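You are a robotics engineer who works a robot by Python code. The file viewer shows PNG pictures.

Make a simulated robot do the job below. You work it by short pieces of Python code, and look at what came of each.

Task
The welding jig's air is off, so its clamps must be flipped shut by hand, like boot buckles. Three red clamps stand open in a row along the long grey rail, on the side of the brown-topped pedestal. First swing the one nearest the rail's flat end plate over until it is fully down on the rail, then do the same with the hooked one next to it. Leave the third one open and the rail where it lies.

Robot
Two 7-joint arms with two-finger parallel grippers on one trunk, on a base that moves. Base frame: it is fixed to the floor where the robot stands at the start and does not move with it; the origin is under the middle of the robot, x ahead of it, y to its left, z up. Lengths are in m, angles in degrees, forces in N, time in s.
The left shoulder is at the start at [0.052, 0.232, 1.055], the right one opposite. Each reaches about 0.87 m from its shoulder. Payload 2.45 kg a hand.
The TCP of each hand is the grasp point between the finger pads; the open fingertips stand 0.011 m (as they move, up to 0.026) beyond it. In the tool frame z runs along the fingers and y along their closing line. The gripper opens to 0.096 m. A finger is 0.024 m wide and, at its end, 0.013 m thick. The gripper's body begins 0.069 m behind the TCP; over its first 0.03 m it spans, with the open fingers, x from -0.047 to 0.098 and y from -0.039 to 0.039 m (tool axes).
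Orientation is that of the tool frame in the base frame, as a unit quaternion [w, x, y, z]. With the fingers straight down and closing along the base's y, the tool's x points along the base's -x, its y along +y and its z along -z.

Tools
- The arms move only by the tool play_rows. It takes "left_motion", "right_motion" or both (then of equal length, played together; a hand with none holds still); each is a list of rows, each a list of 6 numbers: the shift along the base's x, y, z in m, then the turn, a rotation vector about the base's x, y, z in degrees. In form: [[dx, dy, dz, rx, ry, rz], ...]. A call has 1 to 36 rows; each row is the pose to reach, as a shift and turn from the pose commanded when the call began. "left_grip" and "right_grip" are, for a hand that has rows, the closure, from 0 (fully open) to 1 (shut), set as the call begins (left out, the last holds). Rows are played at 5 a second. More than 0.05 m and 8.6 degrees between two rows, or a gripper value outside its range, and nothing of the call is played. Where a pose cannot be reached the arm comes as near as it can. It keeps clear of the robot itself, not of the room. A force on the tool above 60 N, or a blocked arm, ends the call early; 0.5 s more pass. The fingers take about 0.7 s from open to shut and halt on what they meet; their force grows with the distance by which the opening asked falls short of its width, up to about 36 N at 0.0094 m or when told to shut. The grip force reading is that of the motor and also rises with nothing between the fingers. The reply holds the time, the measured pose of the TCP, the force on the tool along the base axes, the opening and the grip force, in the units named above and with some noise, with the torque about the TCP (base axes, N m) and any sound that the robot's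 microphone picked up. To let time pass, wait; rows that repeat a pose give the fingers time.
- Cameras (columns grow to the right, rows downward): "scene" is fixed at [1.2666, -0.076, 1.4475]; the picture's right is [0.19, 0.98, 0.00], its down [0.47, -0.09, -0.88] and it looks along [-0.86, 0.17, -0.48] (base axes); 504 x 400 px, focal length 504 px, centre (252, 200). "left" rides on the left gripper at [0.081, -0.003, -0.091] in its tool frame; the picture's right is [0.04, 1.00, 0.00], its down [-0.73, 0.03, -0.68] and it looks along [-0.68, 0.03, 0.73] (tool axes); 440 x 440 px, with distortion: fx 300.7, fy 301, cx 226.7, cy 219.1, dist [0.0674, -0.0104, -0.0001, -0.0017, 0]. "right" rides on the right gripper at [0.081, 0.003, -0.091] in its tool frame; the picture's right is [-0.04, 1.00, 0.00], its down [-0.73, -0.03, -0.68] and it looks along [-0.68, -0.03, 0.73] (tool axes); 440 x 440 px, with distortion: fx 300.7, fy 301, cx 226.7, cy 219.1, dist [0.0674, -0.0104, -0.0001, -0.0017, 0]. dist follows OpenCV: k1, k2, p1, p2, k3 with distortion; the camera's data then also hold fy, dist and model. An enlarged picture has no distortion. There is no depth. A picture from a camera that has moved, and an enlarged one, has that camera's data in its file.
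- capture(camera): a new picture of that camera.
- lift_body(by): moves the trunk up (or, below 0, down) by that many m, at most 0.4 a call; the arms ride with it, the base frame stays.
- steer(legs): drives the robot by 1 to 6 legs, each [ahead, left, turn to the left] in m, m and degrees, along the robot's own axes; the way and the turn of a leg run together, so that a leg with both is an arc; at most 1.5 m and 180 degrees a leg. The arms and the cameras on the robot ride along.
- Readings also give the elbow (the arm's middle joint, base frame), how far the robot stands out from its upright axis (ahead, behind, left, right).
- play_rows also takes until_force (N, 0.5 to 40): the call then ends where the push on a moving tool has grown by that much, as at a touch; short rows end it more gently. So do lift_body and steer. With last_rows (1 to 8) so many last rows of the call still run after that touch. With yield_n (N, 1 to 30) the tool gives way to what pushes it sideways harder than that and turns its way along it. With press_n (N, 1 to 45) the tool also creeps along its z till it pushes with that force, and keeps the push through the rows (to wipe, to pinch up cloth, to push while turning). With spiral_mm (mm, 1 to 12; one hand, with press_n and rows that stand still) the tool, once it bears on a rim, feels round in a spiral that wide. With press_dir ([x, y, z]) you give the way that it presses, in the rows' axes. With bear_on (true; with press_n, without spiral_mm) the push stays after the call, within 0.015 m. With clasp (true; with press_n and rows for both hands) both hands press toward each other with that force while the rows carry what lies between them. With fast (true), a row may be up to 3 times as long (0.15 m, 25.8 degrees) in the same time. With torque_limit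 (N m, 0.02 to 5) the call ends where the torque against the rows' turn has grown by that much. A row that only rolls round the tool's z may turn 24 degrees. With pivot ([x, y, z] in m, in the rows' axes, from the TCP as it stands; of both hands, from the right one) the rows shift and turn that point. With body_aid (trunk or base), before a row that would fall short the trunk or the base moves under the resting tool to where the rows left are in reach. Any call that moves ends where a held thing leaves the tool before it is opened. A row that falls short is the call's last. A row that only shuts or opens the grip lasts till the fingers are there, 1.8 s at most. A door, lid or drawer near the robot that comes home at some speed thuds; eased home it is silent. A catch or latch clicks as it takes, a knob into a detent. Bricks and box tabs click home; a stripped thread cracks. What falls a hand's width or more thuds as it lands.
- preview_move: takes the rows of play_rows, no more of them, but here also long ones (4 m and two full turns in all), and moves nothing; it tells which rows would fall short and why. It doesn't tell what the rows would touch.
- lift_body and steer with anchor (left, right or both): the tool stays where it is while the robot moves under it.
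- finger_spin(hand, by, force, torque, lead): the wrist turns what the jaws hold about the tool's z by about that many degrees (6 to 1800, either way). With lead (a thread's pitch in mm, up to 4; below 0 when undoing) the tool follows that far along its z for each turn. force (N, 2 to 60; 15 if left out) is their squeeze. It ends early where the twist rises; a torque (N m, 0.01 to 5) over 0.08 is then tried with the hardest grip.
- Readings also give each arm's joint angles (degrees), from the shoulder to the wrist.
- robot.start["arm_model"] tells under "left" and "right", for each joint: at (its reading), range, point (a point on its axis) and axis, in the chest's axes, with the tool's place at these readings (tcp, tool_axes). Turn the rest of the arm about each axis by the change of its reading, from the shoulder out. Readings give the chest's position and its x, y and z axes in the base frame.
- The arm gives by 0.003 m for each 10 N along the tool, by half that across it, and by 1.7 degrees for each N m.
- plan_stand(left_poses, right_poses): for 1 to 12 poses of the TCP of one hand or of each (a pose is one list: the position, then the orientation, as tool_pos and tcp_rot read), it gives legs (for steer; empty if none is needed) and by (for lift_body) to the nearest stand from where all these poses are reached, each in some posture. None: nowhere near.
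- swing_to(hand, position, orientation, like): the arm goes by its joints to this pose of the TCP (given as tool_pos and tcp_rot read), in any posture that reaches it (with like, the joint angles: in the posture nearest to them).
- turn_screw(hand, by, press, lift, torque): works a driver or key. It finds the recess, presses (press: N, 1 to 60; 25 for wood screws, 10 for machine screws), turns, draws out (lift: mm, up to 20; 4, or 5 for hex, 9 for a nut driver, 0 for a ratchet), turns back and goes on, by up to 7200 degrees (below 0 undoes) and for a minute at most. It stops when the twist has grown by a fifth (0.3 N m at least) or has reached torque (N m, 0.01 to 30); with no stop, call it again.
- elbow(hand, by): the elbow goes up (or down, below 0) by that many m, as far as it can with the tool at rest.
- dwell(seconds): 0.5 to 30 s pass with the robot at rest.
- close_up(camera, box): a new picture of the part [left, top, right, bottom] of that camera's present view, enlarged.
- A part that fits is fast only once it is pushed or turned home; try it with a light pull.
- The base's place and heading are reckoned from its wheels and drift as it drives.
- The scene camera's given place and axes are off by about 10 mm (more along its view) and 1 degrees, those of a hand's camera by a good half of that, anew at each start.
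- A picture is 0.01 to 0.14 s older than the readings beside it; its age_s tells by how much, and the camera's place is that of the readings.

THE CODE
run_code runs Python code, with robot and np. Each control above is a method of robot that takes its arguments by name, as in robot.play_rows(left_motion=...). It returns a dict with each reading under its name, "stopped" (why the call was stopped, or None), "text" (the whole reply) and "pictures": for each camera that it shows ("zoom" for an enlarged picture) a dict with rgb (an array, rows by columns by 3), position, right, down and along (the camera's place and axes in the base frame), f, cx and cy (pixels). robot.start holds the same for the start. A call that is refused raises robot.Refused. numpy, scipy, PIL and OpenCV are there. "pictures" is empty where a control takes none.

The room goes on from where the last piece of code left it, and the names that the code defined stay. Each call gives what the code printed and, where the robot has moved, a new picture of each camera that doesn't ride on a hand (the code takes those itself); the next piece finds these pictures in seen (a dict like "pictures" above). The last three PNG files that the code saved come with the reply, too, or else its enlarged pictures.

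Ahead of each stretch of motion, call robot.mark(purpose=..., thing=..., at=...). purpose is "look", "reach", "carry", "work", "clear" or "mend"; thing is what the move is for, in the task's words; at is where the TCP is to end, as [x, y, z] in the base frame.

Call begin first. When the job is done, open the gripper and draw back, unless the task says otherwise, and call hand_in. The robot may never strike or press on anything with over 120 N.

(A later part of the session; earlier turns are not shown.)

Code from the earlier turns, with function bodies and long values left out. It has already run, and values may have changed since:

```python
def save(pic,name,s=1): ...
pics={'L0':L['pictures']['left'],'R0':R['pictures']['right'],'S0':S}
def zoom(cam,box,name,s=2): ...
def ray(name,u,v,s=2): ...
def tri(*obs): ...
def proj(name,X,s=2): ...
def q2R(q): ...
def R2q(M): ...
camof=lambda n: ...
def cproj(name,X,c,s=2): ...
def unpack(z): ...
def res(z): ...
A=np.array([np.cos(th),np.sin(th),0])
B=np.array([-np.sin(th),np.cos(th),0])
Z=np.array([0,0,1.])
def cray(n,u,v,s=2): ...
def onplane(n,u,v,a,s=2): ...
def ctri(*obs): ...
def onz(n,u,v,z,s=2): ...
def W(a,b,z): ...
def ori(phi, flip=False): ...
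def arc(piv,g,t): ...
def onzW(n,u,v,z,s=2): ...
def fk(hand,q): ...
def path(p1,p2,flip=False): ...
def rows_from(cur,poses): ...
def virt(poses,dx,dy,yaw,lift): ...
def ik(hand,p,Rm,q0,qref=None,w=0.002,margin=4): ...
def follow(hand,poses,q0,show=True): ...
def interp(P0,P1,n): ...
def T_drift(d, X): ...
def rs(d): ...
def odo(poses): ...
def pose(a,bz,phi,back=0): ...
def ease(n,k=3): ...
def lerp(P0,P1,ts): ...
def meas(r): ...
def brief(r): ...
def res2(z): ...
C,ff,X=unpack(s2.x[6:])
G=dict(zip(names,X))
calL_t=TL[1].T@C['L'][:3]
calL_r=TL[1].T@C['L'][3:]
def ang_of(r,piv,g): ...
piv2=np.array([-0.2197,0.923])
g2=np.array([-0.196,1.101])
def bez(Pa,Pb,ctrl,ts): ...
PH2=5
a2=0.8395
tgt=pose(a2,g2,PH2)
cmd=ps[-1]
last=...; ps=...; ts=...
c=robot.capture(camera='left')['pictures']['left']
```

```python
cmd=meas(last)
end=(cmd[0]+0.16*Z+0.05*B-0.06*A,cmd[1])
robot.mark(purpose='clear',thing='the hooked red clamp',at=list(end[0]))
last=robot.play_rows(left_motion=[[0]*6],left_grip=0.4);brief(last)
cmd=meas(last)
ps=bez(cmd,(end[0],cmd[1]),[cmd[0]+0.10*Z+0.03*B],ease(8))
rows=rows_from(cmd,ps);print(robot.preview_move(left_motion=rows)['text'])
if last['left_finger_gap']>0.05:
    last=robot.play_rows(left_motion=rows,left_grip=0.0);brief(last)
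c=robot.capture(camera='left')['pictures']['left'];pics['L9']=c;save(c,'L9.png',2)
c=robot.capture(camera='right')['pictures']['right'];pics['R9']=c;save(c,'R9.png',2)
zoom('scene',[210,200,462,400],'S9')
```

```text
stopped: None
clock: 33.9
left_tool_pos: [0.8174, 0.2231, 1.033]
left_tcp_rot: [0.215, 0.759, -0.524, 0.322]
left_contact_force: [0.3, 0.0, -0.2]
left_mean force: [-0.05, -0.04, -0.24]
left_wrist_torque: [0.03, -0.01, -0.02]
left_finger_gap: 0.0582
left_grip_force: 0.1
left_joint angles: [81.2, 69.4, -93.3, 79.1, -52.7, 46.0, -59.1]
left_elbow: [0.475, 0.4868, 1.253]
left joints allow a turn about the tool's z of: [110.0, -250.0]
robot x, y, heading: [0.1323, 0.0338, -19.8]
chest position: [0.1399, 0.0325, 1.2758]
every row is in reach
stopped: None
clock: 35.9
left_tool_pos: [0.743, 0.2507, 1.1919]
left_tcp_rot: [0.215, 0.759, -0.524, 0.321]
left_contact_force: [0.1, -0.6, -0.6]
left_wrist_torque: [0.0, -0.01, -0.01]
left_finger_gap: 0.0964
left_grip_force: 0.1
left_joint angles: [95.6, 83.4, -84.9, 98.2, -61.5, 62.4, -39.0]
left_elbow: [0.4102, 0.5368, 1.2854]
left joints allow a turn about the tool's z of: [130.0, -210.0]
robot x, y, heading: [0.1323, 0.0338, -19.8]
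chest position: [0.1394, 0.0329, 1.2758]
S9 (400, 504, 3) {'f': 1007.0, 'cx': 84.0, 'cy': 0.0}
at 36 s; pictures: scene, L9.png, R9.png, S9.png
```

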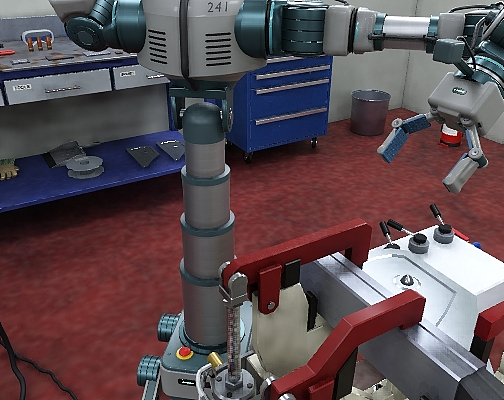

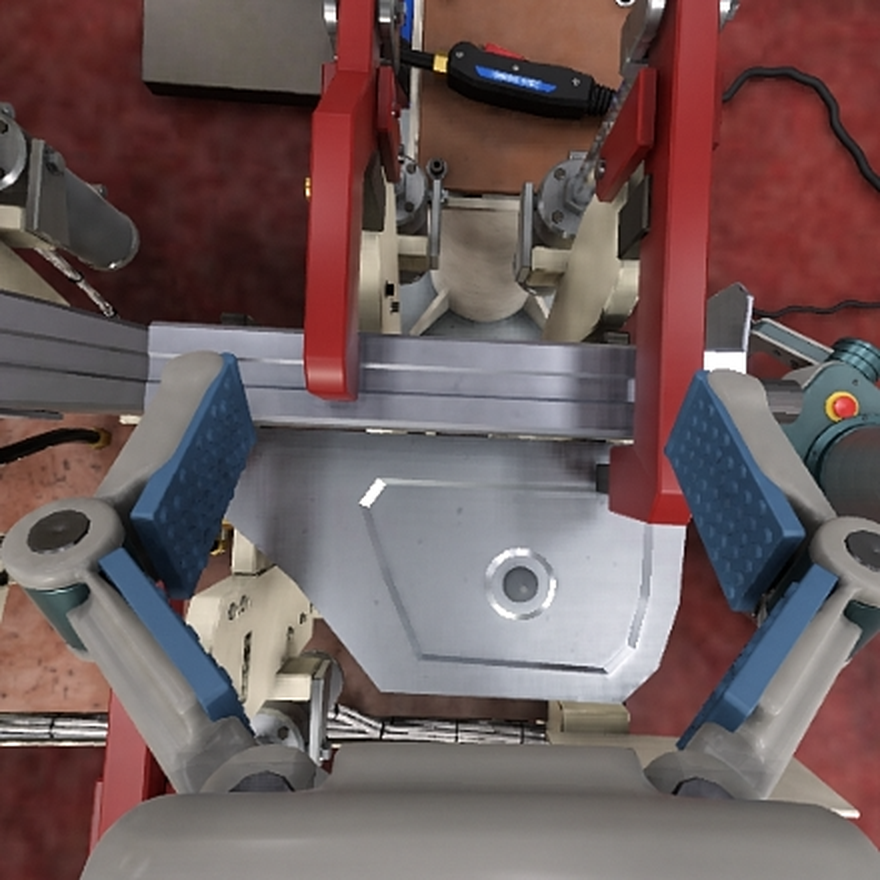

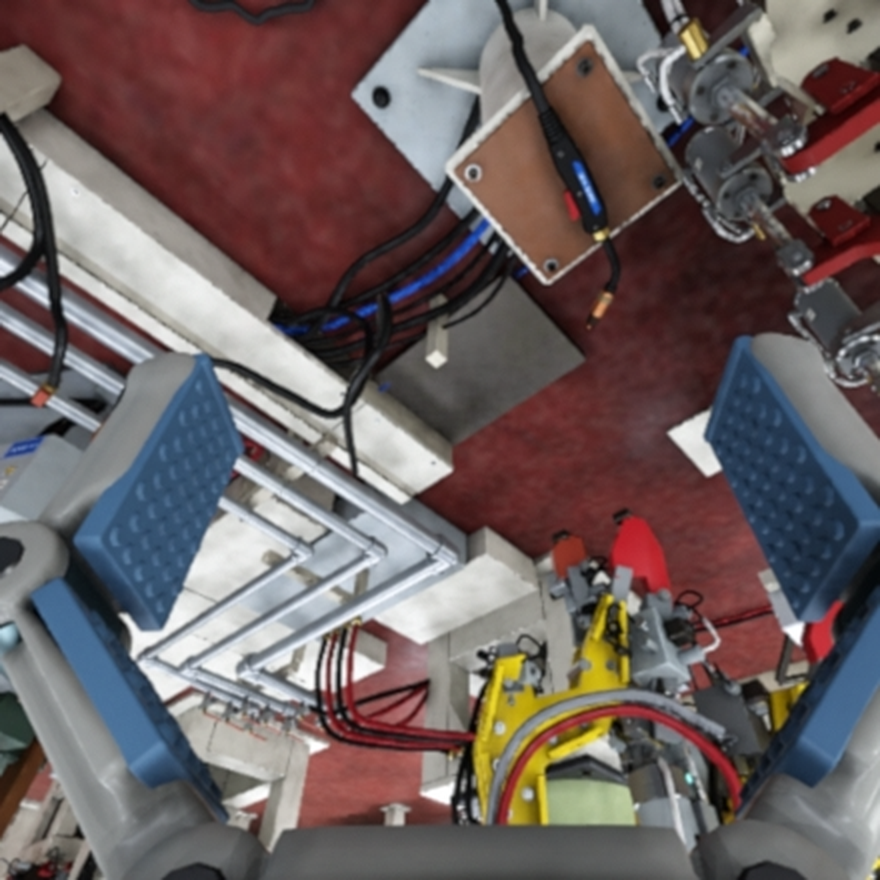

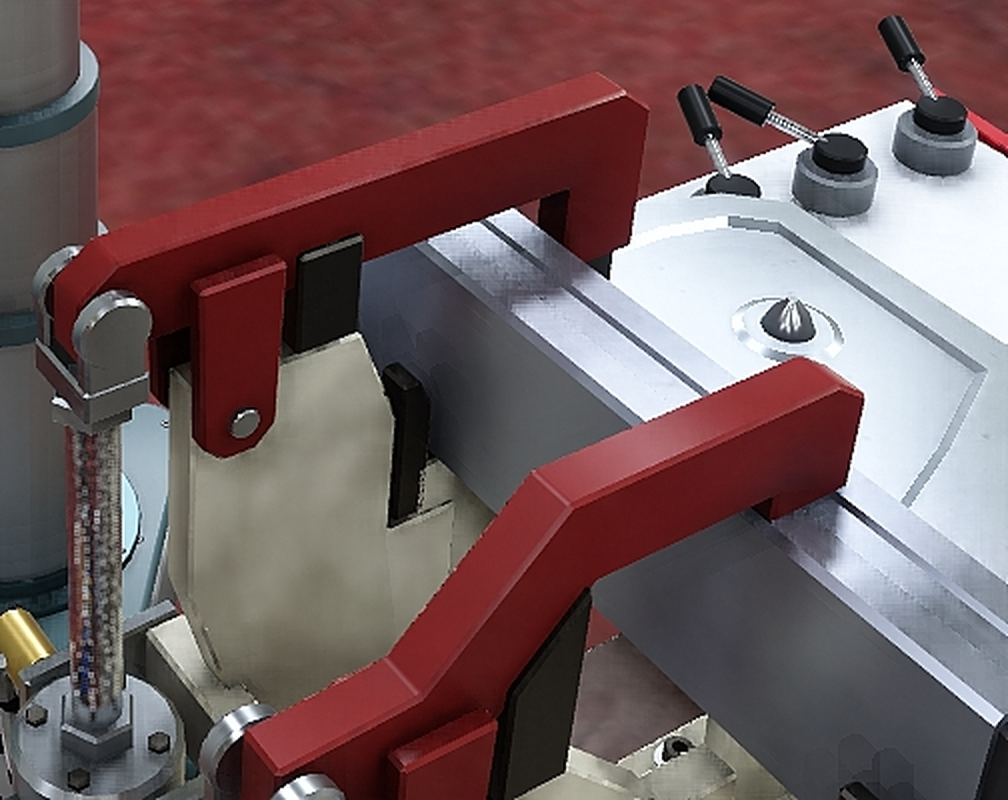

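```python
print('c1',onplane('S9',118,268,0.69),onplane('S9',627,99,0.69))
print('c2',onplane('S9',572,509,0.8502),onplane('S9',776,518,0.8502),onplane('S9',847,485,0.8502))
print('gusset pin now',cproj('S9',G['gus pin'],C['S']),'rail corner',cproj('S9',G['rail nr'],C['S']))
zoom('scene',[385,295,435,335],'S9b')
T=meas(last);c2=np.concatenate([T[1]@calL_t,T[1]@calL_r])
zoom('left',[270,200,360,290],'L9a')
zoom('right',[370,240,440,380],'R9a')
```

```text
c1 [ 0.69   -0.2336  1.0546] [ 0.69   -0.0069  1.0511]
c2 [ 0.8502 -0.1742  1.047 ] [ 0.8502 -0.0822  1.0003] [ 0.8502 -0.0494  0.9991]
gusset pin now [792.1334 299.1574] rail corner [448.6525 158.6462]
S9b (400, 504, 3) {'f': 5034.8, 'cx': -1328.0, 'cy': -950.0}
L9a (440, 440, 3) {'f': 1477.1, 'cx': -209.9, 'cy': 93.6}
R9a (440, 440, 3) {'f': 973.2, 'cx': -273.2, 'cy': -66.0}
at 36 s; pictures: S9b.png, L9a.png, R9a.png
```

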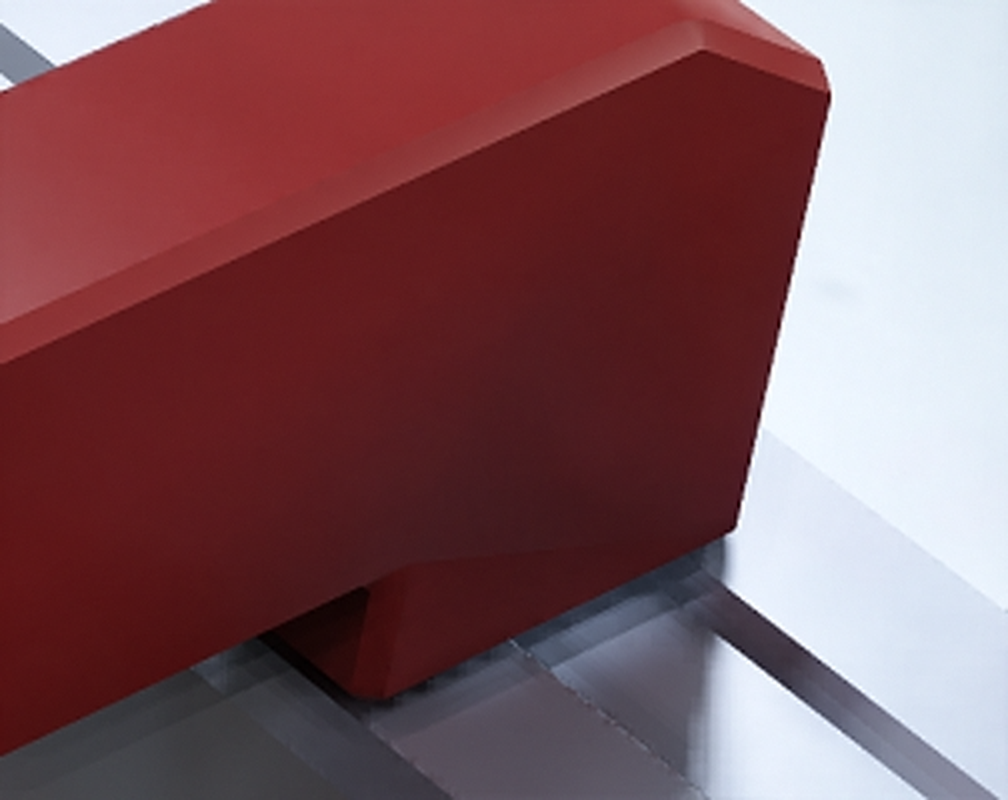

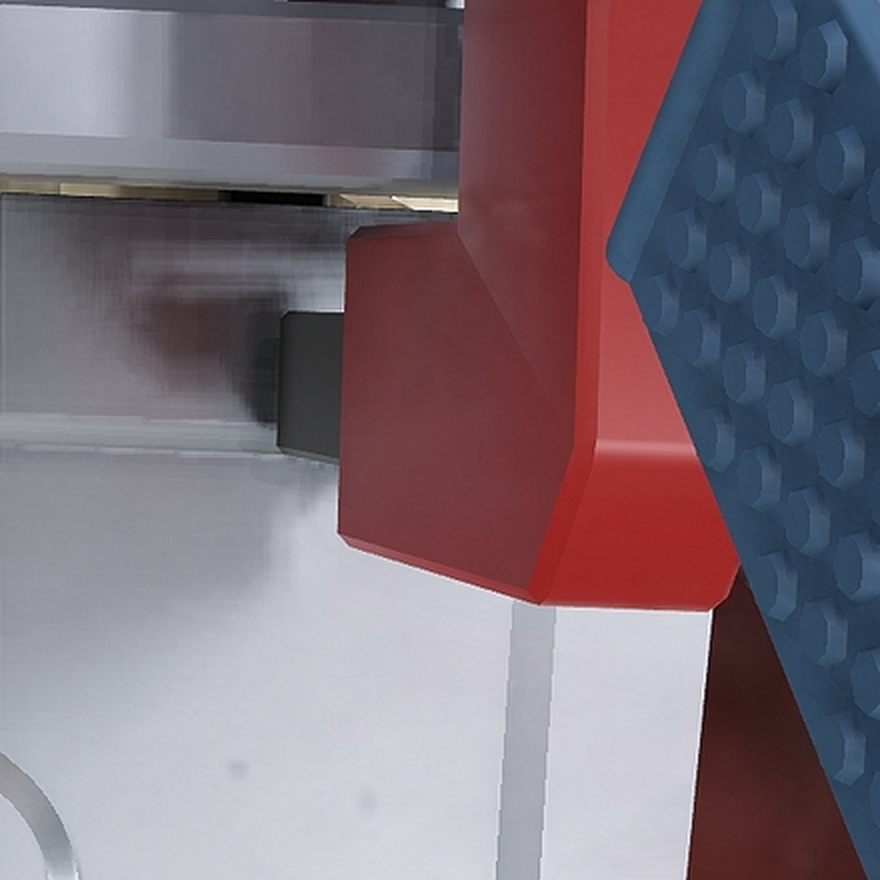

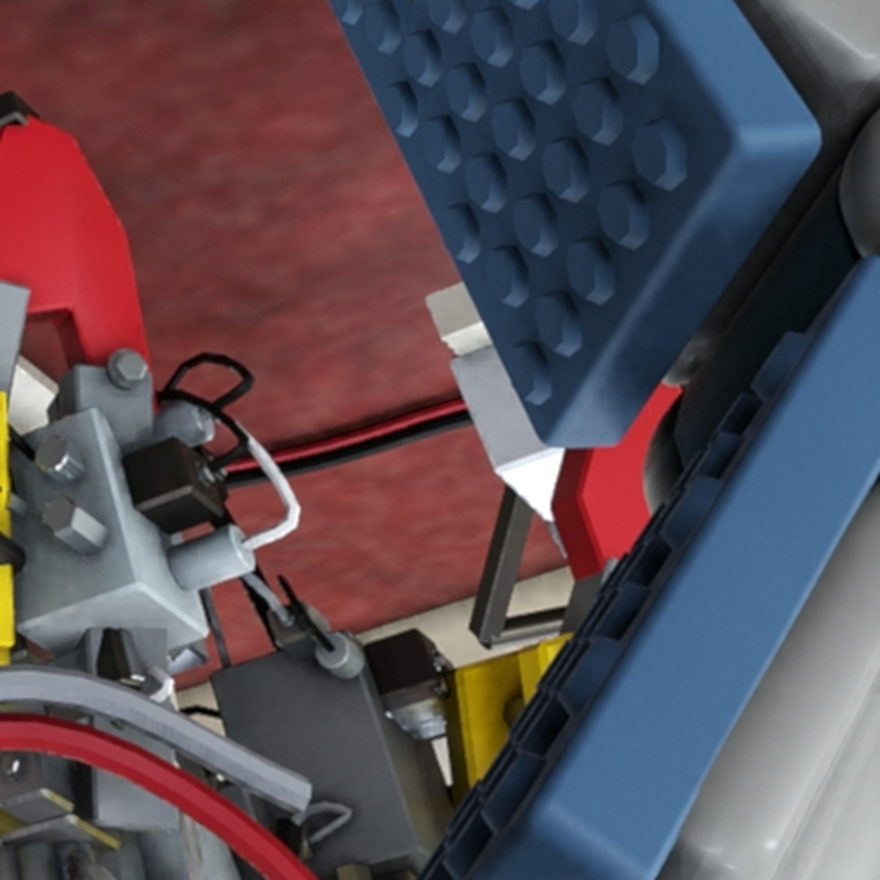

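Request:
hand_in()

```text
Handed in.
```

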